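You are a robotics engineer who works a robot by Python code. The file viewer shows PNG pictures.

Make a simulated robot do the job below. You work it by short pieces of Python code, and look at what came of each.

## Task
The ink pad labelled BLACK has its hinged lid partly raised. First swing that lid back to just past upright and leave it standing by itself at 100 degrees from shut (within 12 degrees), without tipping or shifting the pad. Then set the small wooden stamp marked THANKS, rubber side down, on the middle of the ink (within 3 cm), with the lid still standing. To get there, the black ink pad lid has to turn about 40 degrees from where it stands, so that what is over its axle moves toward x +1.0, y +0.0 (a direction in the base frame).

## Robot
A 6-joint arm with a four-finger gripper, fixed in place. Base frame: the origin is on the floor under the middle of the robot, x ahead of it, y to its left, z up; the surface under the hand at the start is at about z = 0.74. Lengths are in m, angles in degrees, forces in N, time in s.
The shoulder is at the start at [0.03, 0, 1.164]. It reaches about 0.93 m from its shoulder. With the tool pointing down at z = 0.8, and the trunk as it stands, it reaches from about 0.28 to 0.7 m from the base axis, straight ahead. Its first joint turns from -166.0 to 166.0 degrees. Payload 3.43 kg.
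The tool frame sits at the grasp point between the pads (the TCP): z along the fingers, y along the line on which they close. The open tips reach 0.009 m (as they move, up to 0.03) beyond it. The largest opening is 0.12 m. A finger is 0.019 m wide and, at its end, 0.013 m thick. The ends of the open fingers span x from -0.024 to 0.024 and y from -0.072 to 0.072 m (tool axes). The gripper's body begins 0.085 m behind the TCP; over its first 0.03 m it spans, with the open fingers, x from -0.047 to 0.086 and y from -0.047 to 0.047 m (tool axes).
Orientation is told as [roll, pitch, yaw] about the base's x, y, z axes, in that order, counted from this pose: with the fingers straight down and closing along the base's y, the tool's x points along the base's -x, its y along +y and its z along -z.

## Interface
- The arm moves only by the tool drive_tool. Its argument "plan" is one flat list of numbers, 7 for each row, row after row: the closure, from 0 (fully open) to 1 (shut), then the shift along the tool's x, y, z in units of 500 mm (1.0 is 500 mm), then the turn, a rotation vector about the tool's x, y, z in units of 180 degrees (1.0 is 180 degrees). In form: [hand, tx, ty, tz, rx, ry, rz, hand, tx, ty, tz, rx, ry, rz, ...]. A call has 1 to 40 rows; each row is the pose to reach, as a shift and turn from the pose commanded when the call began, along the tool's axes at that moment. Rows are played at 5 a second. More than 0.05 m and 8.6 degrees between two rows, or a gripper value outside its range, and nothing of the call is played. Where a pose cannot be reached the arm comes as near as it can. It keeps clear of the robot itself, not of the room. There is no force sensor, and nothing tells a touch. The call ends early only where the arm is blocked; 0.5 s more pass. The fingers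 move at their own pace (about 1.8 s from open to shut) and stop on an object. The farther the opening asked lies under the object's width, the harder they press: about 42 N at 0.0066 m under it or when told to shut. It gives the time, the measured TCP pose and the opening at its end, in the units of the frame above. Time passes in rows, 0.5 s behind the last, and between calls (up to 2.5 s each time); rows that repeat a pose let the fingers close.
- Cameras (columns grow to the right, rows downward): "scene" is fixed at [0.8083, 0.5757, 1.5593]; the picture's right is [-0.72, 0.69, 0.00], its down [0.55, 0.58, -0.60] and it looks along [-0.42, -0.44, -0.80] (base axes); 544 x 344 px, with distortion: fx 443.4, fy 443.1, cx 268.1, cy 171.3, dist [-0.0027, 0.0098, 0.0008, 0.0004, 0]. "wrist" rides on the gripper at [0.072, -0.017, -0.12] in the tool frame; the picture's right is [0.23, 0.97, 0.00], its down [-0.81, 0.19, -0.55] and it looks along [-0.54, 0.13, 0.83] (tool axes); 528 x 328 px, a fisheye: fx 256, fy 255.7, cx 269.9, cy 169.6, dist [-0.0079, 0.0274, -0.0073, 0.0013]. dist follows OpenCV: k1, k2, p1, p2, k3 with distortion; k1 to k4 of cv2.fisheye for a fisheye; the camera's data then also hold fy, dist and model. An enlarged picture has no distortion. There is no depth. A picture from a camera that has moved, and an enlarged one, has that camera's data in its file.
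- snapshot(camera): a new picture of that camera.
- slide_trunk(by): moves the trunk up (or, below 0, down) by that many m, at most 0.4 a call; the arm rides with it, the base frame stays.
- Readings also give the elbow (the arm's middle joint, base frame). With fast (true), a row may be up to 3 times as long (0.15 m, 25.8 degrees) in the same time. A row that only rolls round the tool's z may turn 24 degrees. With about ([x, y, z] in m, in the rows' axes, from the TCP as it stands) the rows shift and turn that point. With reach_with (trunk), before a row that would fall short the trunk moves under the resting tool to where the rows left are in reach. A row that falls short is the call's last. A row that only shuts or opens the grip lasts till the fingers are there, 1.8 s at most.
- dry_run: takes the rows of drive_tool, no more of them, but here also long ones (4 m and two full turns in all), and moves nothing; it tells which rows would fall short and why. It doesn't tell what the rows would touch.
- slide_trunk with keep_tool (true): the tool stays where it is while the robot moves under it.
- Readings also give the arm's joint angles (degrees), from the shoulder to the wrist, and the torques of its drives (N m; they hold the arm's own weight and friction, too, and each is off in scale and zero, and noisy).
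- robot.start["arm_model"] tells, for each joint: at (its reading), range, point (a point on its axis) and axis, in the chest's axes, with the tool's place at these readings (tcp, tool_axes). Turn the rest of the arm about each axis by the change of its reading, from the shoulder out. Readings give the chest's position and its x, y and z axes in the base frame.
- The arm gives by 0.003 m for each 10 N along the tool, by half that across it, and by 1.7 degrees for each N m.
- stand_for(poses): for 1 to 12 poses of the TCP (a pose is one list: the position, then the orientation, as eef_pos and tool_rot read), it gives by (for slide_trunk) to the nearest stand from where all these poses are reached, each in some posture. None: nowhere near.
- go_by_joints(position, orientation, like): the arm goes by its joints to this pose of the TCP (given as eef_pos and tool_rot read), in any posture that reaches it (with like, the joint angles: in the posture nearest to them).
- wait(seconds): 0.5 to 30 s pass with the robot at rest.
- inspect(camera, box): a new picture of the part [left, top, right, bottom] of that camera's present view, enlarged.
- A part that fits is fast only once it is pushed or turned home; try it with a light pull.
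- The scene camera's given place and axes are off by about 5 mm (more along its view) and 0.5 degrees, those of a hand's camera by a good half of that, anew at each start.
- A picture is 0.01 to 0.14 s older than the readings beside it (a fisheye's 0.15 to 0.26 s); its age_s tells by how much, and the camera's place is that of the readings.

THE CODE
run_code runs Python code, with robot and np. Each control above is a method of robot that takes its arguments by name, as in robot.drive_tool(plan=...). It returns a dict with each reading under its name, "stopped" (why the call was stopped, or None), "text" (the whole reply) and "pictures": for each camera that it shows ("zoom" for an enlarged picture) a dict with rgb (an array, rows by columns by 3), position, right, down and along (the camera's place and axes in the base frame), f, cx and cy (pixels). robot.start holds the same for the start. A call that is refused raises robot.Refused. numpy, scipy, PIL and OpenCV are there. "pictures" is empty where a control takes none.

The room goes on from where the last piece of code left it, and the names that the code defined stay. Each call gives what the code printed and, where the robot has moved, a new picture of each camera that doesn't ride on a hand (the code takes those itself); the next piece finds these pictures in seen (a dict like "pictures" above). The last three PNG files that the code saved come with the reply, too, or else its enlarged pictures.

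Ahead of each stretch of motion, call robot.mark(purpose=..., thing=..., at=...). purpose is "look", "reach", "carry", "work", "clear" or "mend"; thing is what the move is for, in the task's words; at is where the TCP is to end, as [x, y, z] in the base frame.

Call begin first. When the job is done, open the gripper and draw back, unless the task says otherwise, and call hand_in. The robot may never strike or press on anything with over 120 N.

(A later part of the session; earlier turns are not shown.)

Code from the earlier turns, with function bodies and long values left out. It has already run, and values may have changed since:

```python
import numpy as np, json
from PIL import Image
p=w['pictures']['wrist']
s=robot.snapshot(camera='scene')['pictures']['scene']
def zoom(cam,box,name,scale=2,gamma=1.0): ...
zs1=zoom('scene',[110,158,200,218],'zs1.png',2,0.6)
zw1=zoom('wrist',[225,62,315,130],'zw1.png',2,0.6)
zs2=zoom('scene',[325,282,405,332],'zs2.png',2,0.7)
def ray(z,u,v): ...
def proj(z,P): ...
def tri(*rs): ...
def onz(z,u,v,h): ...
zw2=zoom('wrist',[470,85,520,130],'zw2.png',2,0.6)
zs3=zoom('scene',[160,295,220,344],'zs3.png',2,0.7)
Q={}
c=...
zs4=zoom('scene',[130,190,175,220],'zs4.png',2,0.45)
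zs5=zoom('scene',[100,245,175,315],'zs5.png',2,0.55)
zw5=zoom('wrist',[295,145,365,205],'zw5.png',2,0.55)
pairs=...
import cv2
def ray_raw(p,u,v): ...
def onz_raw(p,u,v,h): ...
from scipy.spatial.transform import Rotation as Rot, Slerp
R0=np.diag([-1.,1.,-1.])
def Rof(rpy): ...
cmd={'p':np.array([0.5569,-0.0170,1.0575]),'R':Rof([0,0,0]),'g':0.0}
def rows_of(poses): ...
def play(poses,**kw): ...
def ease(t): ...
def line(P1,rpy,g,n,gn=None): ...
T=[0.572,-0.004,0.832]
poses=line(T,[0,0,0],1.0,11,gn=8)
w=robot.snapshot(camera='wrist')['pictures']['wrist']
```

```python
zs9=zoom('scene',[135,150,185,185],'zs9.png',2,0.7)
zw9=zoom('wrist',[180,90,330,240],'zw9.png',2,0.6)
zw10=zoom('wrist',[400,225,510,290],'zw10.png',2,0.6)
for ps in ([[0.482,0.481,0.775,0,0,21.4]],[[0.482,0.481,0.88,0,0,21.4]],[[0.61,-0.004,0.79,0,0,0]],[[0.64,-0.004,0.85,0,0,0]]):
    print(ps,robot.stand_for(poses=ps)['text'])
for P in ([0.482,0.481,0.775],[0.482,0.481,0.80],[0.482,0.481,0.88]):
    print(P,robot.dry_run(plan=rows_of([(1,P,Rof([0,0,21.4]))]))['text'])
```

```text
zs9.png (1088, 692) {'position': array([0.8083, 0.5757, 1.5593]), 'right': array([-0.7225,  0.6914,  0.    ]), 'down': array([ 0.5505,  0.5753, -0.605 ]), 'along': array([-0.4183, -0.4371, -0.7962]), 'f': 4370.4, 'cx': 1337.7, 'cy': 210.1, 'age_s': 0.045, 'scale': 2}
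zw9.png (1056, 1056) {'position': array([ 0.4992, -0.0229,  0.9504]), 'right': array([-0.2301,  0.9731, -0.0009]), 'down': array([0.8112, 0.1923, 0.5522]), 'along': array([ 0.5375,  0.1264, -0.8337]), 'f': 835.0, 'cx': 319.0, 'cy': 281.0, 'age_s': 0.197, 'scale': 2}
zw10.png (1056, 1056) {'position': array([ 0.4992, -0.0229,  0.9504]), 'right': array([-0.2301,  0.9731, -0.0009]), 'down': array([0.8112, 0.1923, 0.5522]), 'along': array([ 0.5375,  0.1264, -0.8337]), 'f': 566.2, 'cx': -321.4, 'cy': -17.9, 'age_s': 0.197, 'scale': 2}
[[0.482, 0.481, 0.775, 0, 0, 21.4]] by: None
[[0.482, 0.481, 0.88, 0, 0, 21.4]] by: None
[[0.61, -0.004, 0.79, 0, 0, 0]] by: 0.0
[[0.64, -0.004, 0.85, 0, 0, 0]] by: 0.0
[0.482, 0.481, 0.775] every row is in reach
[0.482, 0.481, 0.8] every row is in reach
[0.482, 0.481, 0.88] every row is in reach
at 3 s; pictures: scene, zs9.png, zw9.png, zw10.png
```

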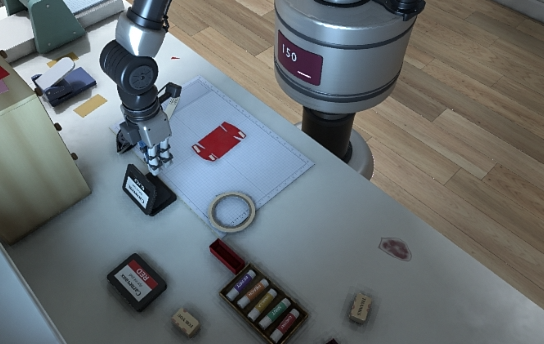

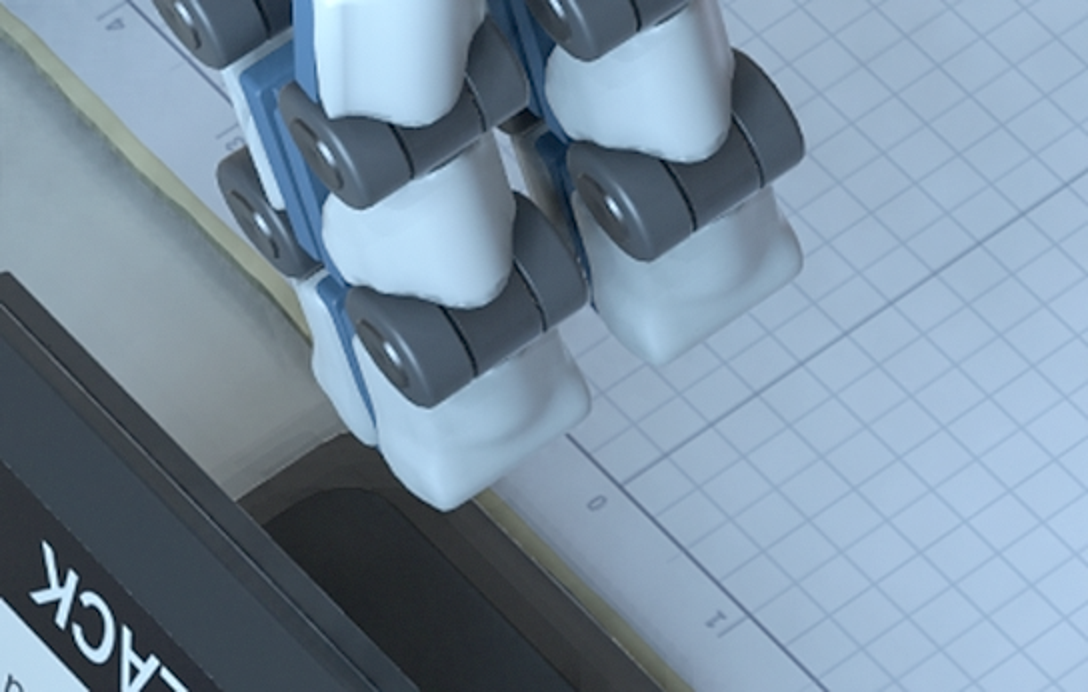

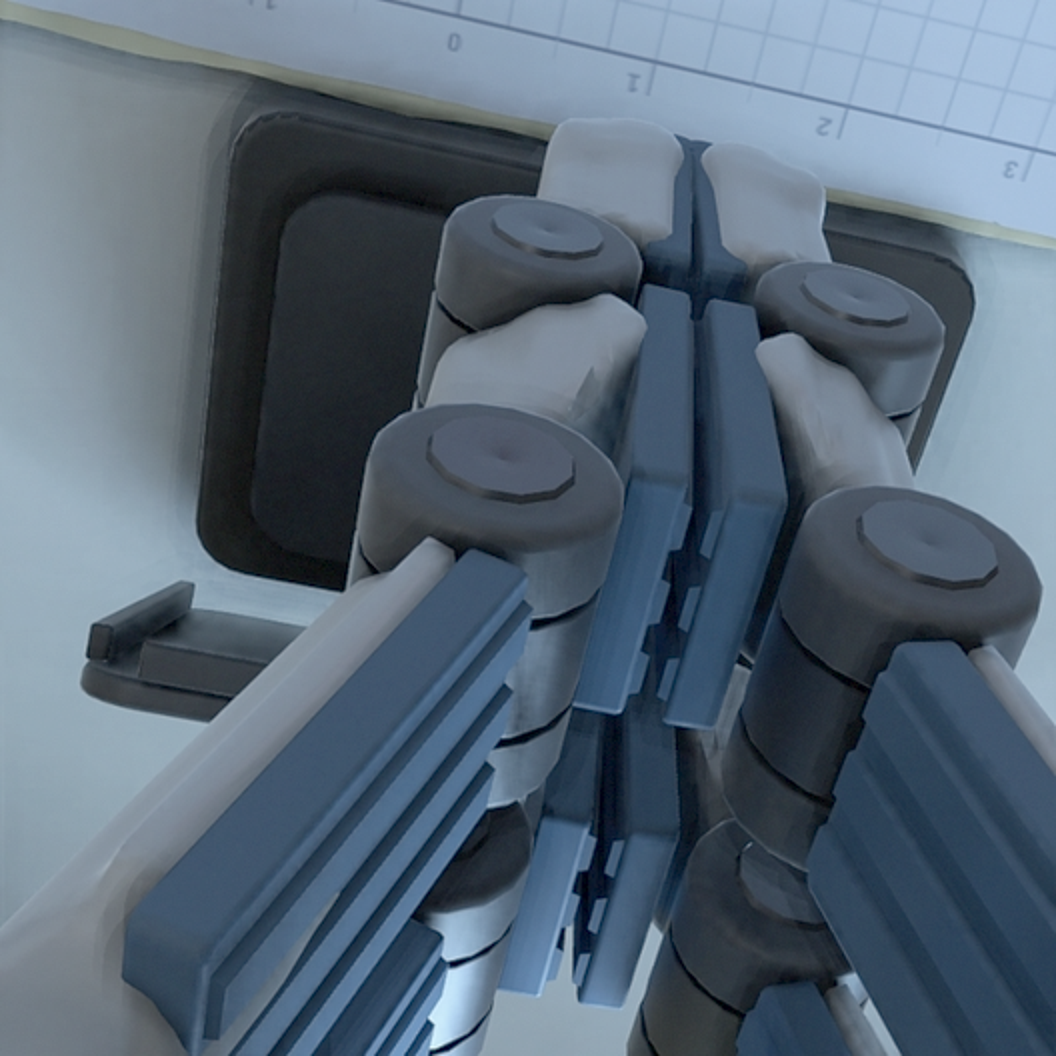

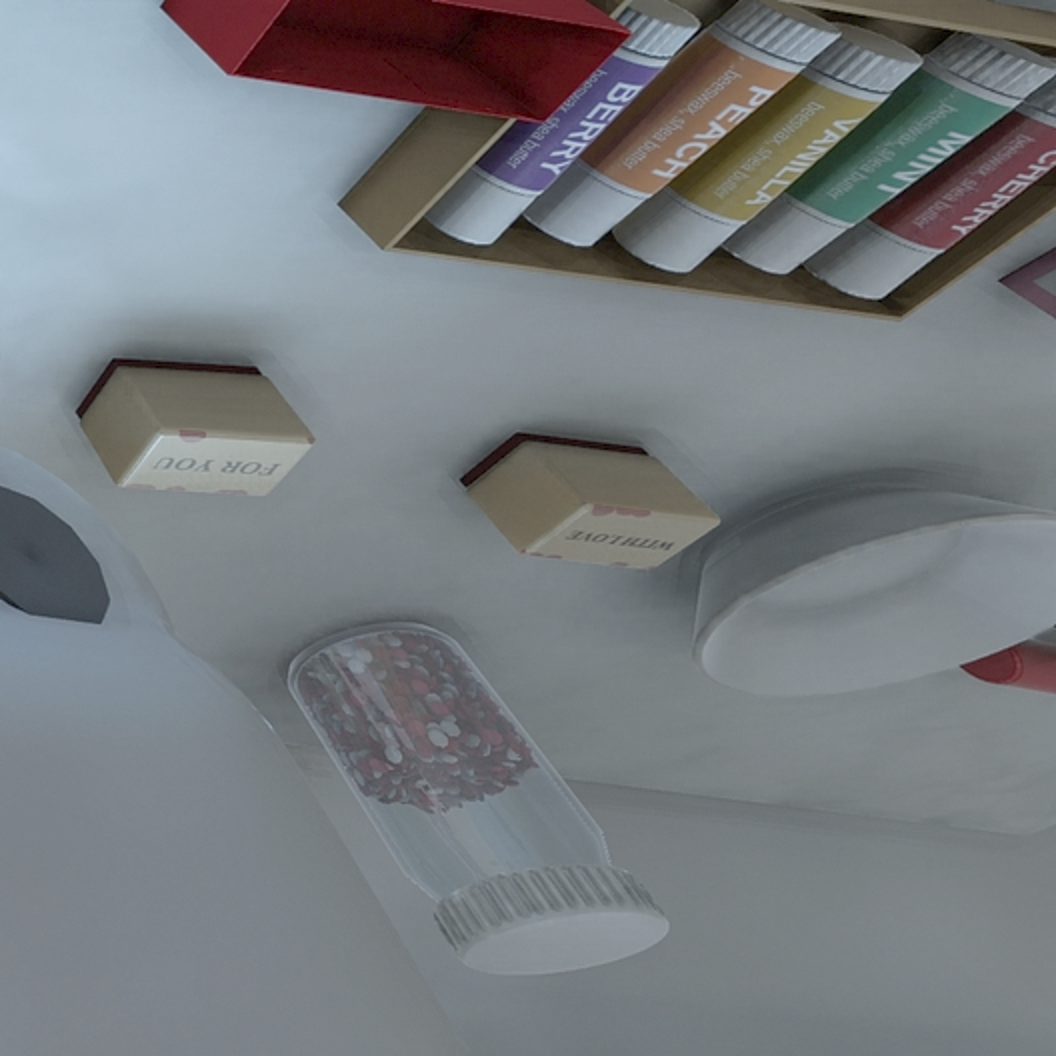

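```python
def onax(z,u,v,ax,h):
    o,d=ray(z,u,v); return o+d*(h-o[ax])/d[ax]
print('rear +y corner',tri(ray(zs9,801,268),ray(zw9,820,180)))
for uv in [(445,511),(590,412),(660,363),(802,268)]:
    print(uv,onax(zs9,*uv,1,0.009))
print('center tip',onax(zs9,375,440,1,-0.0038), 'hub', onax(zs9,383,350,0,0.5703+0.025),onax(zs9,320,148,0,0.5703+0.025))
for uv in [(562,121),(695,141),(820,180)]:
    print(uv,onax(zw9,*uv,0,0.5703-0.024))
print('hubs',onax(zw9,548,228,0,0.5703-0.025),onax(zw9,856,295,0,0.5703-0.025))
print('lip -y (2 wrist views)',tri(ray(zw1,228,612),ray(zw9,143,641)))
print('lip -y (3 views)',tri(ray(zw1,228,612),ray(zw9,143,641),ray(zs1,288,66)))
print('lip -y (scene+near wrist)',tri(ray(zw9,143,641),ray(zs1,288,66)))
print('mat1',tri(ray(zw1,619,187),ray(zw9,653,62)),tri(ray(zs1,718,263),ray(zw9,653,62)))
print('mat3',tri(ray(zw1,952,271),ray(zw9,1030,147)),tri(ray(zs1,872,415),ray(zw9,1030,147)))
```

```text
rear +y corner (array([0.5474, 0.0054, 0.8073]), [np.float64(0.0005103558949331452), np.float64(0.0005103558949331087)])
(445, 511) [0.5955 0.009  0.8109]
(590, 412) [0.5766 0.009  0.8112]
(660, 363) [0.5673 0.009  0.8115]
(802, 268) [0.5484 0.009  0.8115]
center tip [ 0.5955 -0.0038  0.8112] hub [0.5953 0.0066 0.8366] [0.5953 0.0082 0.8715]
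(562, 121) [ 0.5463 -0.0185  0.8121]
(695, 141) [ 0.5463 -0.0068  0.8094]
(820, 180) [0.5463 0.0042 0.812 ]
hubs [ 0.5453 -0.0187  0.8381] [0.5453 0.0042 0.8378]
lip -y (2 wrist views) (array([ 0.6109, -0.0474,  0.8113]), [np.float64(0.002081011528691425), np.float64(0.0020810115286914598)])
lip -y (3 views) (array([ 0.6108, -0.0479,  0.8127]), [np.float64(0.0024872668987424395), np.float64(0.001979619565676027), np.float64(0.0016232342162755954)])
lip -y (scene+near wrist) (array([ 0.6109, -0.05  ,  0.8111]), [np.float64(0.0007858322703490807), np.float64(0.0007858322703491227)])
mat1 (array([ 0.5616, -0.0045,  0.7369]), [np.float64(0.0019476378696676665), np.float64(0.0019476378696676594)]) (array([ 0.5597, -0.0068,  0.7434]), [np.float64(0.00012961472364888456), np.float64(0.00012961472364883788)])
mat3 (array([0.5661, 0.0518, 0.7166]), [np.float64(0.0013044161623573006), np.float64(0.001304416162357429)]) (array([0.5594, 0.0428, 0.7425]), [np.float64(8.327777691919933e-05), np.float64(8.327777691931296e-05)])
at 3 s; pictures: none, as the robot has not moved
```

```python
from scipy.optimize import least_squares
obs={}
def add(n,*zs): obs.setdefault(n,[]).extend(zs)
for n,(a,b) in {'L0':((203,337),(246,747)),'L1':((432,582),(721,850)),'L2':((237,207),(246,712)),'L3':((471,451),(757,823)),'L4':((254,144),(248,696)),'L5':((489,386),(775,812)),
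'mat0':((648,190),(455,146)),'mat1':((718,263),(619,187)),'mat2':((793,337),(787,230)),'mat3':((872,415),(952,271)),'mat-1':((573,123),(279,103)),'mat-2':((495,50),(103,60)),
'lip-':((288,66),(228,612)),'lip+':((556,343),(838,752))}.items(): add(n,(zs1,*a),(zw1,*b))
add('lip-',(zw9,143,641));add('mat1',(zw9,653,62));add('mat2',(zw9,843,105));add('mat3',(zw9,1030,147));add('mat0',(zw9,460,19))
for n,(a,b) in {'S0':((447,152),(474,479)),'S1':((639,230),(625,459)),'S2':((538,533),(510,680)),'S3':((342,448),(366,698)),'T1':((553,224),(556,493)),'rub':((325,507),(267,661))}.items(): add(n,(zs2,*a),(zw2,*b))
for n,(a,b) in {'r0':((313,303),(201,661)),'r1':((556,559),(700,727)),'r2':((504,141),(279,401)),'r3':((747,387),(804,471))}.items(): add(n,(zs5,*a),(zw5,*b))
for n,(a,b) in {'F0':((426,173),(160,432)),'F1':((679,391),(316,441)),'F2':((530,559),(268,495)),'F3':((277,333),(119,486))}.items(): add(n,(zs3,*a),(zw10,*b))
CAMT=np.array([0.072,-0.017,-0.12])
Mw=np.array([zw1['right'],zw1['down'],zw1['along']]).T
Cw=Rof([0,-0.1,0]).T@Mw   # camera axes in tool frame
def corr(z,x):
    z=dict(z); M=np.array([z['right'],z['down'],z['along']]).T
    if abs(z['position'][2]-1.5593)<1e-3:
        z['position']=z['position']+x[0:3]; M=Rot.from_rotvec(x[3:6]).as_matrix()@M
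    else:
        z['position']=z['position']+M@x[6:9]; M=M@Rot.from_rotvec(x[9:12]).as_matrix()
    z['right'],z['down'],z['along']=M.T
    return z
tcp1=np.array([0.5703,-0.0038,0.8308])
fing=[]
def resid(x,verbose=False):
    res=list(x[0:3]/0.005)+list(x[3:6]/np.radians(0.4))+list(x[6:9]/0.003)+list(x[9:12]/np.radians(0.25))
    PP={}
    for n,ob in obs.items():
        rs=[ray(corr(z,x),u,v) for z,u,v in ob]
        P,_=tri(*rs);PP[n]=P
        for o,d in rs:
            e=(P-o)-d*((P-o)@d); res+=list(e/0.0005)
    # finger centre line
    tz=x[12]
    for z,uv,sx in [(zw9,(695,141),-1),(zs9,(375,440),1)]:
        o,d=ray(corr(z,x),*uv); P=tcp1+np.array([sx*0.0235,0,-tz])
        e=(P-o)-d*((P-o)@d); res+=list(e/0.001)
    # hubs symmetric about the tool's y=0
    c=corr(zw9,x)
    for a,b in [((548,228),(856,295)),((503,455),(928,537))]:
        A=onax(c,*a,0,tcp1[0]-0.0255);B=onax(c,*b,0,tcp1[0]-0.0255)
        res+=[((A[1]+B[1])/2-tcp1[1])/0.0007,(A[2]-B[2])/0.0007]
    # flat table: stamp tops equal, mats level
    zt=[PP[k][2] for k in ['S0','S1','S2','S3']]; zf=[PP[k][2] for k in ['F0','F1','F2','F3']]
    res+=[(np.mean(zt)-np.mean(zf))/0.002]
    if verbose: return PP
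    return np.array(res)
x0=np.zeros(13);x0[12]=0.021
sol=least_squares(resid,x0,x_scale=0.003)
X=sol.x;print(X[:3],np.degrees(X[3:6]),X[6:9],np.degrees(X[9:12]),X[12],sol.cost,len(sol.fun))
PP=resid(X,True)
for k,v in PP.items():print(k,v)
```

```text
[-0.0026  0.0034 -0.0058] [-0.1738 -0.027   0.1335] [ 0.0051  0.001  -0.0019] [ 0.3192 -0.8772 -0.2234] 0.025006557261725557 18.67099698100406 206
L0 [ 0.647  -0.043   0.7629]
L1 [0.6467 0.0332 0.7626]
L2 [ 0.6314 -0.043   0.7896]
L3 [0.6311 0.0331 0.7894]
L4 [ 0.6241 -0.0427  0.8027]
L5 [0.6238 0.033  0.8026]
mat0 [ 0.559  -0.0297  0.7413]
mat1 [ 0.5592 -0.0052  0.7409]
mat2 [0.5592 0.02   0.7413]
mat3 [0.5591 0.0453 0.741 ]
mat-1 [ 0.5593 -0.0555  0.739 ]
mat-2 [ 0.5597 -0.0815  0.7395]
lip- [ 0.611  -0.0475  0.8102]
lip+ [0.6112 0.038  0.8088]
S0 [0.4645 0.4604 0.7586]
S1 [0.4545 0.4855 0.7589]
S2 [0.4963 0.5022 0.759 ]
S3 [0.5062 0.477  0.7586]
T1 [0.4628 0.477  0.76  ]
rub [0.5054 0.4776 0.735 ]
r0 [0.7749 0.1141 0.7538]
r1 [0.7695 0.1899 0.7533]
r2 [0.7289 0.1107 0.7542]
r3 [0.7236 0.1867 0.7533]
F0 [0.7191 0.256  0.7594]
F1 [0.7129 0.3005 0.7587]
F2 [0.739  0.3044 0.7586]
F3 [0.7449 0.2599 0.7592]
at 3 s; pictures: none, as the robot has not moved
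```

```python
H=np.array([0.647,0.7467]);RL=0.0725
def tcp_for(th):
    t=np.radians(th)
    return np.array([H[0]-RL*np.cos(t)-0.0238, -0.0045, H[1]+RL*np.sin(t)-0.011+0.025])
off=np.array([0.0008,0,0.0])
Rd=Rof([0,0,0])
print(tcp_for(60),tcp_for(80),tcp_for(100))
pts=[[0.5735,-0.0042,0.829],[0.577,-0.0044,0.824],[0.581,-0.0045,0.8215],[0.585,-0.0045,0.822]]+[tcp_for(t)+off for t in (60,63,66.5,70,73.5,77,79,80)]
robot.mark(purpose='work',thing='lid of the BLACK ink pad',at=list(map(float,tcp_for(100))))
r=play([(1.0,np.array(P),Rd) for P in pts])
za=zoom('scene',[110,158,200,218],'za.png',2,0.6)
zb=zoom('wrist',[180,60,360,240],'zb.png',2,0.6)
```

```text
[ 0.5869 -0.0045  0.8235] [ 0.6106 -0.0045  0.8321] [ 0.6358 -0.0045  0.8321]
time: 5.2
eef_pos: [0.6114, -0.0064, 0.8321]
tool_rot: [0.0, -0.1, 0.0]
gripper_width: 0.0001
joint angles: [0.6, 62.7, 0.0, 74.1, 0.0, 43.2, -0.5]
joint torques: [-2.14, -17.66, 2.33, -5.03, -0.15, 0.17, 0.12]
elbow: [0.3616, -0.004, 1.2931]
joints allow a turn about the tool's z of: [170.0, -170.0]
trunk travel left (down, up): [-0.075, 0.365]
chest position: [0.0006, 0.0, 1.1641]
chest axes: [[1.0, 0.0, 0.0], [0.0, 1.0, 0.0], [0.0, 0.0, 1.0]]
stopped None cmd [ 0.6114 -0.0045  0.8321]
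za.png (1088, 692) {'position': array([0.8083, 0.5757, 1.5593]), 'right': array([-0.7225,  0.6914,  0.    ]), 'down': array([ 0.5505,  0.5753, -0.605 ]), 'along': array([-0.4183, -0.4371, -0.7962]), 'f': 2550.9, 'cx': 922.9, 'cy': 76.5, 'age_s': 0.023, 'scale': 2}
zb.png (1056, 1056) {'position': array([ 0.5394, -0.0232,  0.9523]), 'right': array([-0.2299,  0.9732,  0.0006]), 'down': array([0.8117, 0.1914, 0.5518]), 'along': array([ 0.5368,  0.1273, -0.834 ]), 'f': 672.0, 'cx': 263.5, 'cy': 325.4, 'age_s': 0.208, 'scale': 2}
at 5 s; pictures: scene, za.png, zb.png
```

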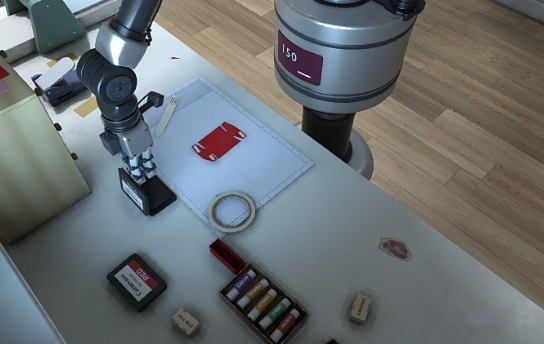

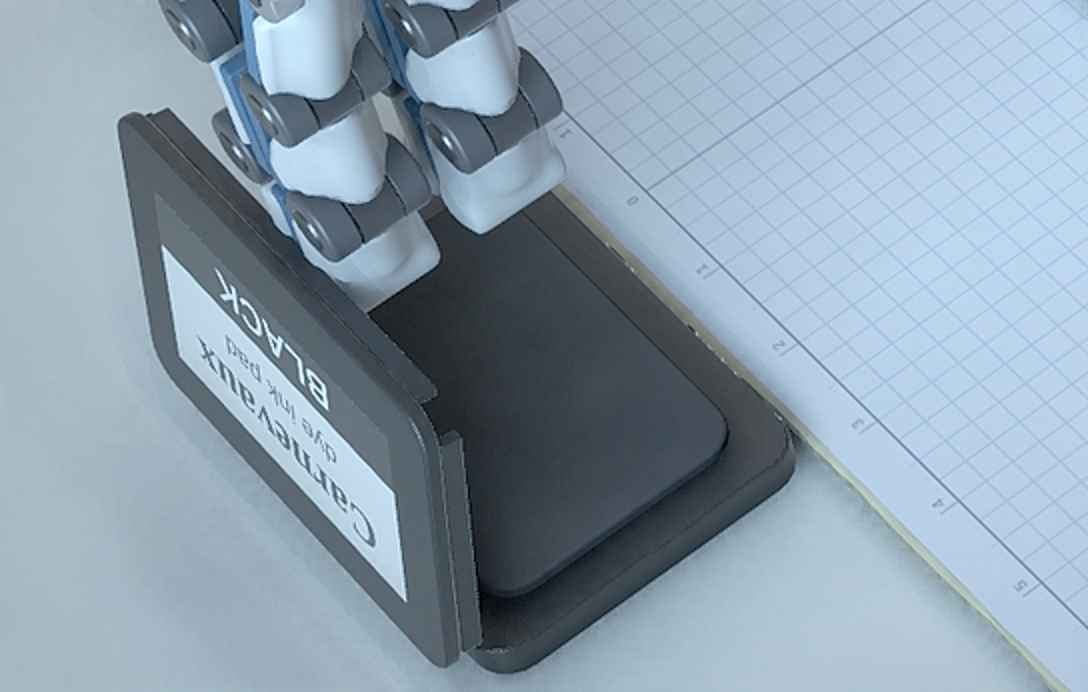

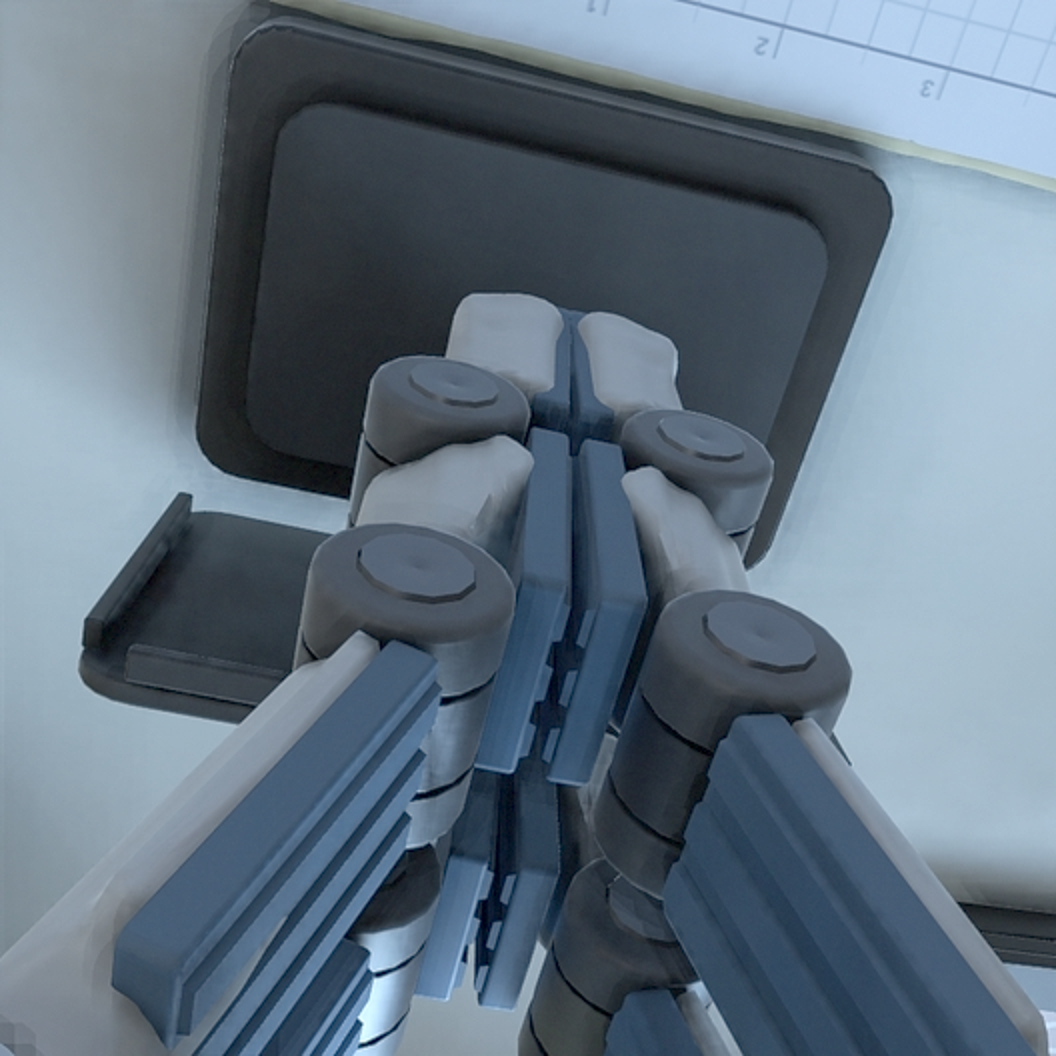

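```python
def lid_fit(z,feats):
    c=corr(z,X); c0=corr(zs1,X)
    A=[];B=[]
    for n,uv in feats.items():
        y=PP[n][1]
        A.append(onax(c0,*obs[n][0][1:],1,y)[[0,2]]);B.append(onax(c,*uv,1,y)[[0,2]])
    A=np.array(A);B=np.array(B)
    a=A-A.mean(0);b=B-B.mean(0)
    ang=np.arctan2(np.sum(a[:,0]*b[:,1]-a[:,1]*b[:,0]),np.sum(a*b))
    Rm=np.array([[np.cos(ang),-np.sin(ang)],[np.sin(ang),np.cos(ang)]])
    t=B.mean(0)-Rm@A.mean(0)
    h=np.linalg.solve(np.eye(2)-Rm,t)
    print(dict(zip(feats,B)))
    print('turn',-np.degrees(ang),'hinge',h,'res',np.abs(A@Rm.T+t-B).max())
lid_fit(za,{'L0':(180,355),'L1':(408,602),'L2':(162,245),'L3':(395,493),'lip-':(167,108),'lip+':(437,393)})
d=PP['L4']+PP['L5']-PP['L0']-PP['L1'];print('start angle',np.degrees(np.arctan2(d[2],-d[0])))
```

```text
{'L0': array([0.6522, 0.7619]), 'L1': array([0.6521, 0.7616]), 'L2': array([0.6468, 0.7921]), 'L3': array([0.6466, 0.7919]), 'lip-': array([0.6348, 0.8186]), 'lip+': array([0.6345, 0.8164])}
turn 19.689056669678454 hinge [0.6464 0.7462] res 0.0005837067315496158
start angle 60.169502684495306
at 5 s; pictures: none, as the robot has not moved
```

```python
pts=[tcp_for(t)+off for t in (81.5,84.5,88,91.5,95,97.5,99,99.8)]
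r=play([(1.0,np.array(P),Rd) for P in pts])
zc=zoom('scene',[110,158,200,218],'zc.png',2,0.6)
zd=zoom('wrist',[180,40,360,220],'zd.png',2,0.6)
```

```text
time: 7.0
eef_pos: [0.6366, -0.0058, 0.8317]
tool_rot: [0.0, -0.1, 0.0]
gripper_width: 0.0001
joint angles: [0.5, 66.7, 0.0, 65.3, 0.0, 48.1, -0.5]
joint torques: [-1.41, -19.11, 2.5, -5.29, -0.12, 0.03, 0.08]
elbow: [0.3691, -0.0029, 1.2712]
joints allow a turn about the tool's z of: [170.0, -170.0]
trunk travel left (down, up): [-0.075, 0.365]
chest position: [0.0006, 0.0, 1.1641]
chest axes: [[1.0, 0.0, 0.0], [0.0, 1.0, 0.0], [0.0, 0.0, 1.0]]
stopped None cmd [ 0.6363 -0.0045  0.8321]
zc.png (1088, 692) {'position': array([0.8083, 0.5757, 1.5593]), 'right': array([-0.7225,  0.6914,  0.    ]), 'down': array([ 0.5505,  0.5753, -0.605 ]), 'along': array([-0.4183, -0.4371, -0.7962]), 'f': 2550.9, 'cx': 922.9, 'cy': 76.5, 'age_s': 0.025, 'scale': 2}
zd.png (1056, 1056) {'position': array([ 0.5647, -0.0238,  0.9498]), 'right': array([-0.2311,  0.9729,  0.0017]), 'down': array([0.8113, 0.1917, 0.5522]), 'along': array([ 0.537 ,  0.129 , -0.8337]), 'f': 653.7, 'cx': 263.5, 'cy': 385.8, 'age_s': 0.21, 'scale': 2}
at 7 s; pictures: scene, zc.png, zd.png
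```

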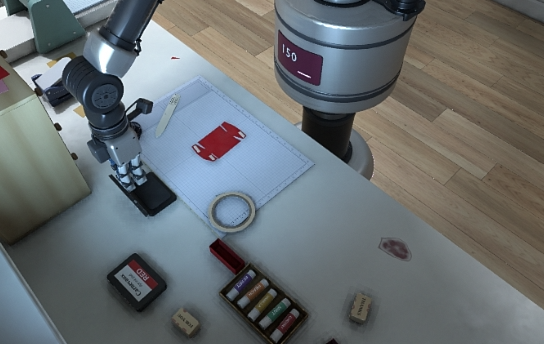

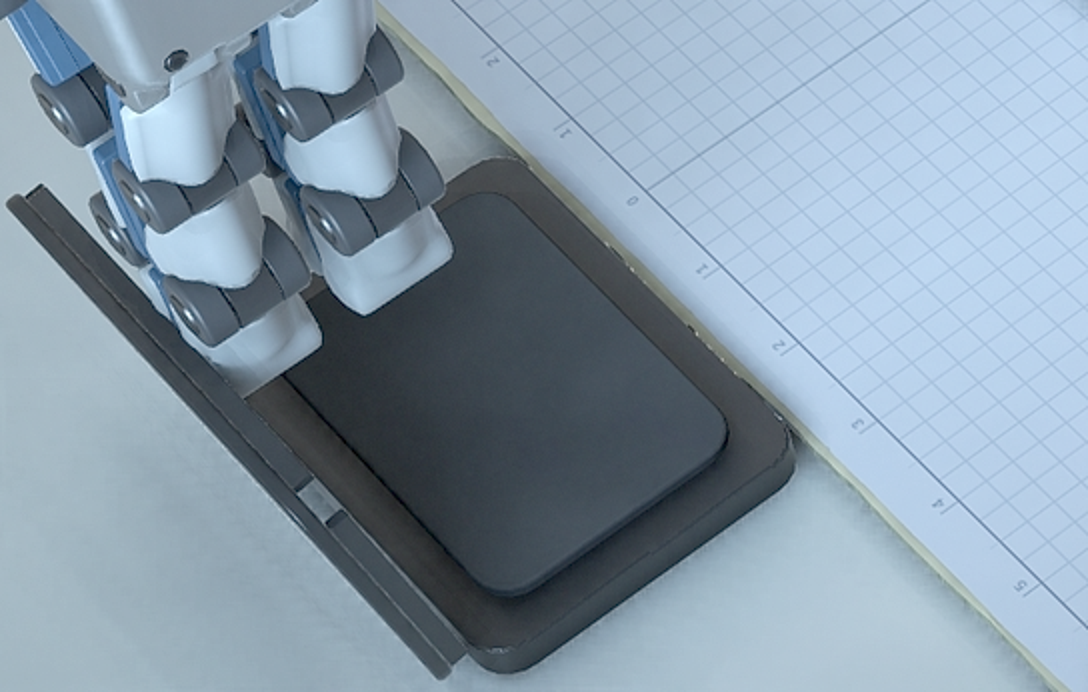

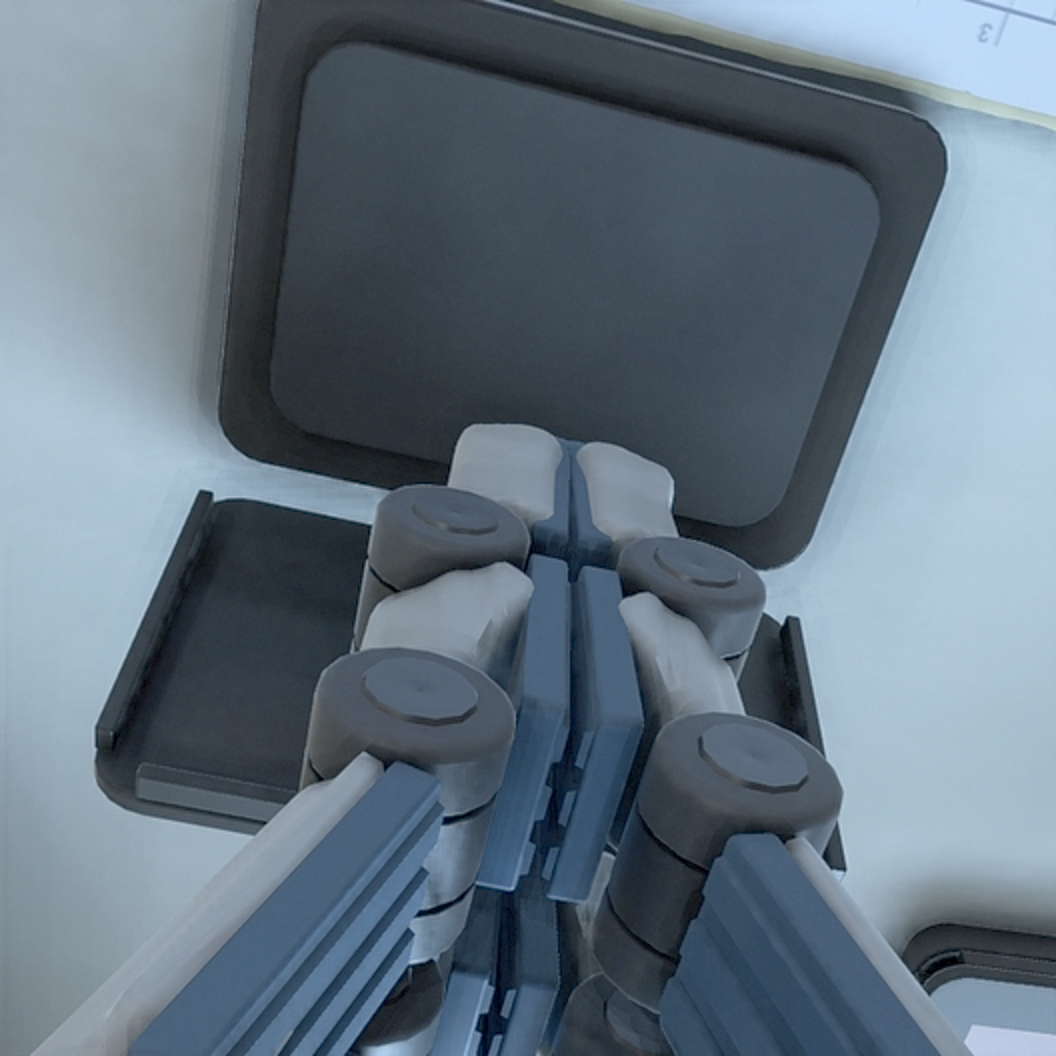

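```python
def lid_ang(z,feats,h=(0.6464,0.7462)):
    c=corr(z,X); c0=corr(zs1,X);out=[]
    for n,uv in feats.items():
        y=PP[n][1]
        a=onax(c0,*obs[n][0][1:],1,y)[[0,2]]-h;b=onax(c,*uv,1,y)[[0,2]]-h
        out.append(60.1+np.degrees(np.arctan2(b[1],-b[0])-np.arctan2(a[1],-a[0])))
        print(n,b+h,np.linalg.norm(a),np.linalg.norm(b),out[-1])
lid_ang(zc,{'lip-':(42,184),'lip+':(312,476)})
# ink outline: fit a rounded rectangle's straight edges in scene and wrist views
cs=corr(zc,X);cw=corr(zd,X);cw1=corr(zw1,X)
edges={'front':(0,[(cs,545,226),(cs,620,310),(cs,700,394),(cw,400,50),(cw,600,101),(cw,820,159),(cw1,400,316),(cw1,750,401)]),
'back':(0,[(cs,320,415),(cs,440,540),(cw,340,442),(cw,430,461)]),
'+y':(1,[(cs,560,567),(cs,680,487),(cw,862,270),(cw,810,440),(cw1,820,540),(cw1,775,700)]),
'-y':(1,[(cw,298,130),(cw,275,340),(cw1,285,390),(cw1,254,590)])}
for h in (0.747,0.749,0.751,0.753):
    print(h,{k:np.round([onz(z,u,v,h)[ax] for z,u,v in L],4).tolist() for k,(ax,L) in edges.items()})
St=np.mean([PP[k] for k in ['S0','S1','S2','S3']],0);print('stamp top',St)
```

```text
lip- [0.6607 0.8193] 0.07314232537610388 0.07450960779037068 99.94893393482181
lip+ [0.6603 0.8168] 0.07178442582150538 0.07195978043938435 100.546998550007
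0.747 {'front': [0.5804, 0.5815, 0.582, 0.5829, 0.5827, 0.5827, 0.5826, 0.5827], 'back': [0.6375, 0.6371, 0.6398, 0.6396], '+y': [0.0363, 0.0371, 0.0371, 0.0384, 0.037, 0.0372], '-y': [-0.0476, -0.0471, -0.0473, -0.0467]}
0.749 {'front': [0.5809, 0.5821, 0.5826, 0.5827, 0.5825, 0.5826, 0.5822, 0.5822], 'back': [0.638, 0.6375, 0.639, 0.6388], '+y': [0.0377, 0.0385, 0.0366, 0.0379, 0.0367, 0.0369], '-y': [-0.0473, -0.0469, -0.0473, -0.0466]}
0.751 {'front': [0.5815, 0.5827, 0.5831, 0.5825, 0.5823, 0.5824, 0.5817, 0.5818], 'back': [0.6384, 0.6379, 0.6383, 0.6381], '+y': [0.039, 0.0398, 0.036, 0.0373, 0.0364, 0.0366], '-y': [-0.047, -0.0466, -0.0472, -0.0465]}
0.753 {'front': [0.582, 0.5832, 0.5837, 0.5823, 0.5822, 0.5822, 0.5813, 0.5813], 'back': [0.6388, 0.6384, 0.6376, 0.6373], '+y': [0.0403, 0.0412, 0.0355, 0.0368, 0.0361, 0.0362], '-y': [-0.0467, -0.0463, -0.0471, -0.0465]}
stamp top [0.4804 0.4813 0.7588]
at 7 s; pictures: none, as the robot has not moved
```

```python
def bez(ctrl,n):
    from scipy.special import comb
    C=np.array(ctrl,float);m=len(C)-1
    t=np.linspace(0,1,800)[:,None]
    B=sum(comb(m,i)*t**i*(1-t)**(m-i)*C[i] for i in range(m+1))
    s=np.r_[0,np.cumsum(np.linalg.norm(np.diff(B,axis=0),axis=1))]
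    e=ease(np.arange(1,n+1)/n)
    return np.stack([np.interp(e*s[-1],s,B[:,k]) for k in range(3)],1),e
T=[0.4805,0.4813,0.825]
pts,e=bez([cmd['p'],[0.565,0.0,0.90],[0.4805,0.46,0.94],T],21)
poses=[(1.0-0.5*np.clip((i-4)/8,0,1),P,Rof([0,0,21.6*np.clip((ei-0.1)/0.8,0,1)])) for i,(P,ei) in enumerate(zip(pts,e))]
print(pts, np.linalg.norm(np.diff(pts,axis=0),axis=1).max())
dr=robot.dry_run(plan=rows_of(poses))['text'];print(dr)
if 'every row is in reach' in dr:
    robot.mark(purpose='reach',thing='small wooden stamp marked THANKS',at=[0.4805,0.4813,0.772])
    r=play(poses)
    ze=zoom('scene',[100,158,190,218],'ze.png',2,0.6)
    zf=zoom('wrist',[190,30,370,210],'zf.png',2,0.7)
    zg=zoom('scene',[320,260,420,335],'zg.png',2,0.7)
```

```text
[[ 0.6341 -0.0042  0.8343]
 [ 0.6275 -0.0017  0.8403]
 [ 0.6178  0.0061  0.8489]
 [ 0.6065  0.0208  0.8582]
 [ 0.5945  0.042   0.8672]
 [ 0.5825  0.0688  0.8754]
 [ 0.5706  0.1003  0.8826]
 [ 0.5588  0.1354  0.8886]
 [ 0.5475  0.1733  0.8932]
 [ 0.5366  0.2129  0.8963]
 [ 0.5264  0.2532  0.8976]
 [ 0.5169  0.2932  0.8971]
 [ 0.5082  0.332   0.8946]
 [ 0.5006  0.3684  0.89  ]
 [ 0.494   0.4014  0.8831]
 [ 0.4886  0.43    0.8738]
 [ 0.4845  0.4528  0.8622]
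 [ 0.482   0.4688  0.8491]
 [ 0.4808  0.4774  0.8367]
 [ 0.4805  0.4806  0.828 ]
 [ 0.4805  0.4813  0.825 ]] 0.04163673455664878
every row is in reach
time: 11.5
eef_pos: [0.4811, 0.4809, 0.8244]
tool_rot: [-0.2, 0.1, 21.8]
gripper_width: 0.06
joint angles: [-46.9, 79.1, 0.0, 39.2, -0.1, 61.9, 25.2]
joint torques: [-2.08, -20.91, 2.22, -6.22, -0.09, 0.1, 0.09]
elbow: [0.2716, 0.2587, 1.1959]
joints allow a turn about the tool's z of: [140.0, -190.0]
trunk travel left (down, up): [-0.075, 0.365]
chest position: [0.0007, 0.0001, 1.1641]
chest axes: [[1.0, 0.0, -0.0001], [0.0, 1.0, -0.0001], [0.0001, 0.0001, 1.0]]
stopped None cmd [0.4805 0.4813 0.825 ]
ze.png (1088, 692) {'position': array([0.8083, 0.5757, 1.5593]), 'right': array([-0.7225,  0.6914,  0.    ]), 'down': array([ 0.5505,  0.5753, -0.605 ]), 'along': array([-0.4183, -0.4371, -0.7962]), 'f': 2547.4, 'cx': 979.5, 'cy': 76.9, 'age_s': 0.028, 'scale': 2}
zf.png (1056, 1056) {'position': array([0.4197, 0.4362, 0.9439]), 'right': array([-0.5748,  0.8183, -0.0031]), 'down': array([0.6824, 0.4814, 0.5501]), 'along': array([ 0.4516,  0.314 , -0.8352]), 'f': 641.7, 'cx': 231.3, 'cy': 416.7, 'age_s': 0.213, 'scale': 2}
zg.png (1088, 692) {'position': array([0.8083, 0.5757, 1.5593]), 'right': array([-0.7225,  0.6914,  0.    ]), 'down': array([ 0.5505,  0.5753, -0.605 ]), 'along': array([-0.4183, -0.4371, -0.7962]), 'f': 2042.3, 'cx': -197.0, 'cy': -408.6, 'age_s': 0.028, 'scale': 2}
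at 12 s; pictures: scene, ze.png, zf.png, zg.png
```

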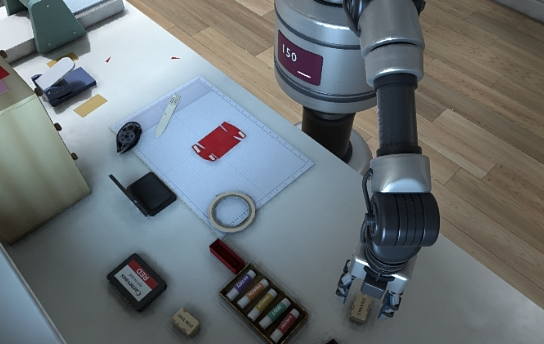

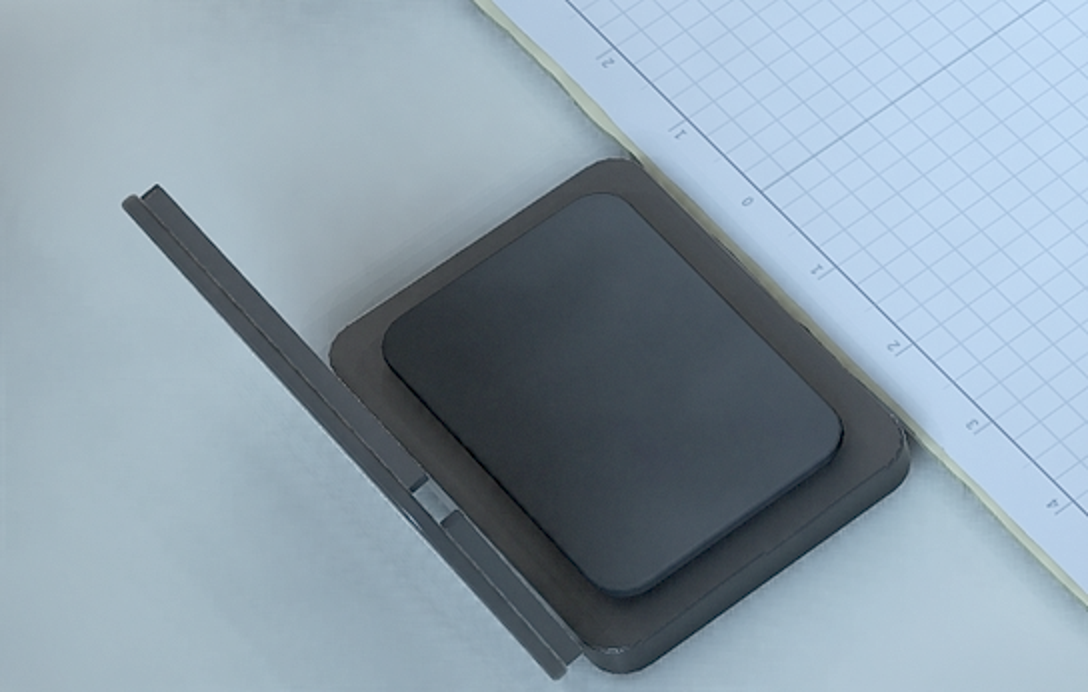

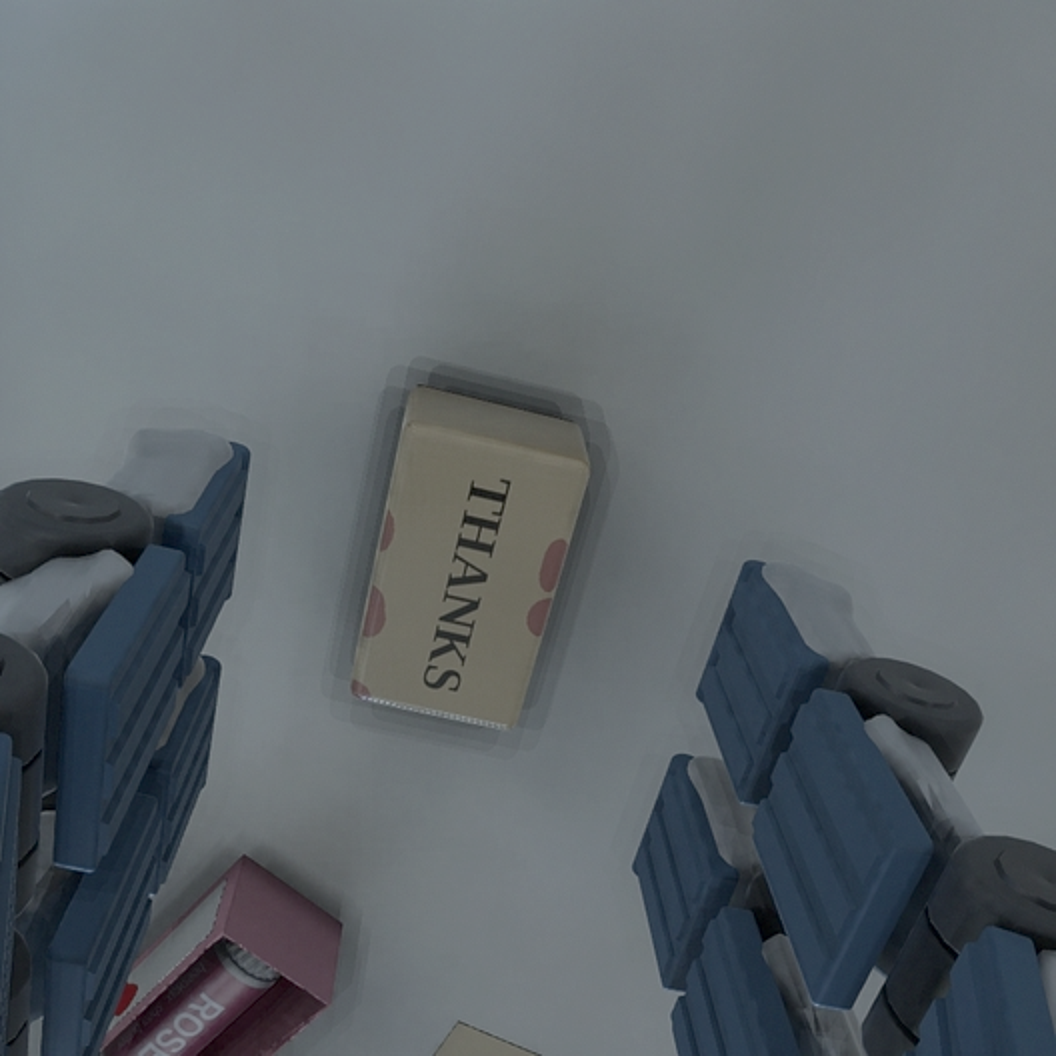

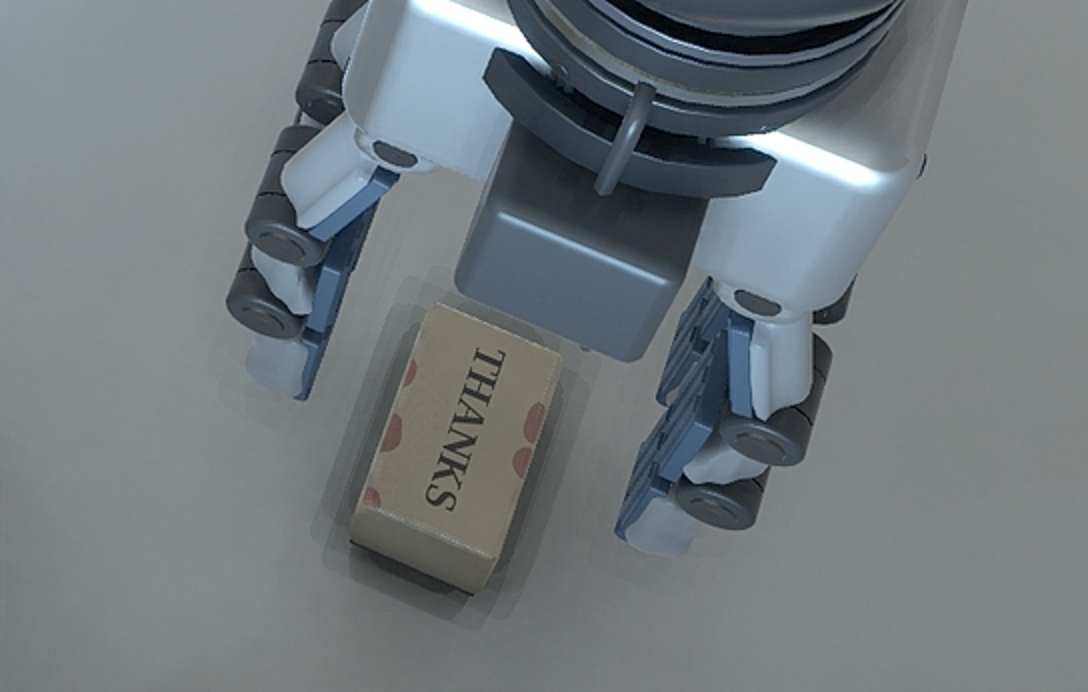

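```python
lid_ang(ze,{'lip-':(158,184),'lip+':(428,476)})
for n,uv in {'S0':(403,423),'S1':(591,463),'S2':(514,730),'S3':(351,697),'T1':(510,480)}.items(): add(n,(zf,*uv))
add('lip-',) 
old_resid=resid
tcp2=np.array([0.4811,0.4809,0.8244]);R2=Rof([-0.2,0.1,21.8])
def resid2(x):
    res=list(old_resid(x[:13]))
    tz=x[13]; hw=x[14]
    for z,uv,sx,sy in [(zf,(249,447),1,-1),(zf,(747,562),1,1),(zg,(307,400),-1,-1),(zg,(615,533),-1,1)]:
        o,d=ray(corr(z,x),*uv); P=tcp2+R2@np.array([sx*0.0228,sy*hw,tz])
        e=(P-o)-d*((P-o)@d); res+=list(e/0.0008)
    res.append((hw-0.0302)/0.0005)
    return np.array(res)
sol=least_squares(resid2,np.r_[X,0.025,0.03],x_scale=0.003)
X2=sol.x;print(X2[:3],np.degrees(X2[3:6]),X2[6:9],np.degrees(X2[9:12]),X2[12:],sol.cost,len(sol.fun))
P2=old_resid(X2[:13],True)
for k in ['S0','S1','S2','S3','rub','mat0','mat2','lip-','lip+']:print(k,P2[k])
c=[P2[k] for k in ['S0','S1','S2','S3']];St=np.mean(c,0)
print('stamp',St,np.degrees(np.arctan2(*((c[2]-c[1]+c[3]-c[0])[[1,0]]))),'in tool',R2.T@(St-tcp2))
print('rubber bottom', tri(ray(corr(zf,X2),417,386),ray(corr(zw2,X2),361,457)))
```

```text
lip- [0.6606 0.8194] 0.07314232537610388 0.07461414137517972 99.84805854636238
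lip+ [0.6601 0.8168] 0.07178442582150538 0.07190717365208071 100.44621461674751
[-0.0012  0.0034 -0.0057] [-0.2115 -0.057   0.0396] [ 0.0049  0.0021 -0.0012] [ 0.3417 -0.9    -0.1562] [0.0241 0.032  0.0306] 24.220012148432385 234
S0 [0.4664 0.4603 0.759 ]
S1 [0.456  0.4857 0.7589]
S2 [0.498  0.5023 0.7591]
S3 [0.5081 0.4771 0.759 ]
rub [0.5071 0.4776 0.7352]
mat0 [ 0.56   -0.0296  0.742 ]
mat2 [0.5602 0.0199 0.7418]
lip- [ 0.6118 -0.0475  0.8108]
lip+ [0.6122 0.0379 0.8093]
stamp [0.4821 0.4813 0.759 ] 21.792682151034157 in tool [-0.0012  0.0003  0.0654]
rubber bottom (array([0.4667, 0.4611, 0.7354]), [np.float64(6.82327582487154e-05), np.float64(6.823275824863985e-05)])
at 12 s; pictures: none, as the robot has not moved
```

```python
G=[0.4816,0.4815,0.776]
poses=line(G,[0,0,21.7],0.62,6)
Rg=Rof([0,0,21.7])
poses+=[(0.82,np.array(G),Rg)]
r=play(poses)
zh=zoom('wrist',[190,70,370,250],'zh.png',2,0.7)
zi=zoom('scene',[320,265,420,340],'zi.png',2,0.7)
```

```text
time: 14.2
eef_pos: [0.482, 0.4808, 0.7749]
tool_rot: [-0.2, 0.0, 21.8]
gripper_width: 0.028
joint angles: [-46.8, 87.2, 0.0, 31.0, -0.2, 62.0, 25.1]
joint torques: [-1.72, -20.22, 2.32, -6.42, -0.09, 0.17, 0.1]
elbow: [0.2709, 0.2596, 1.1424]
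joints allow a turn about the tool's z of: [140.0, -190.0]
trunk travel left (down, up): [-0.075, 0.365]
chest position: [0.0006, 0.0, 1.1641]
chest axes: [[1.0, 0.0, 0.0], [0.0, 1.0, 0.0], [0.0, 0.0, 1.0]]
stopped None cmd [0.4816 0.4815 0.776 ]
zh.png (1056, 1056) {'position': array([0.4217, 0.4371, 0.8941]), 'right': array([-0.5746,  0.8184, -0.0022]), 'down': array([0.6823, 0.4804, 0.551 ]), 'along': array([ 0.452 ,  0.3151, -0.8345]), 'f': 678.6, 'cx': 231.5, 'cy': 294.6, 'age_s': 0.215, 'scale': 2}
zi.png (1088, 692) {'position': array([0.8083, 0.5757, 1.5593]), 'right': array([-0.7225,  0.6914,  0.    ]), 'down': array([ 0.5505,  0.5753, -0.605 ]), 'along': array([-0.4183, -0.4371, -0.7962]), 'f': 2042.3, 'cx': -197.0, 'cy': -431.5, 'age_s': 0.03, 'scale': 2}
at 14 s; pictures: scene, zh.png, zi.png
```

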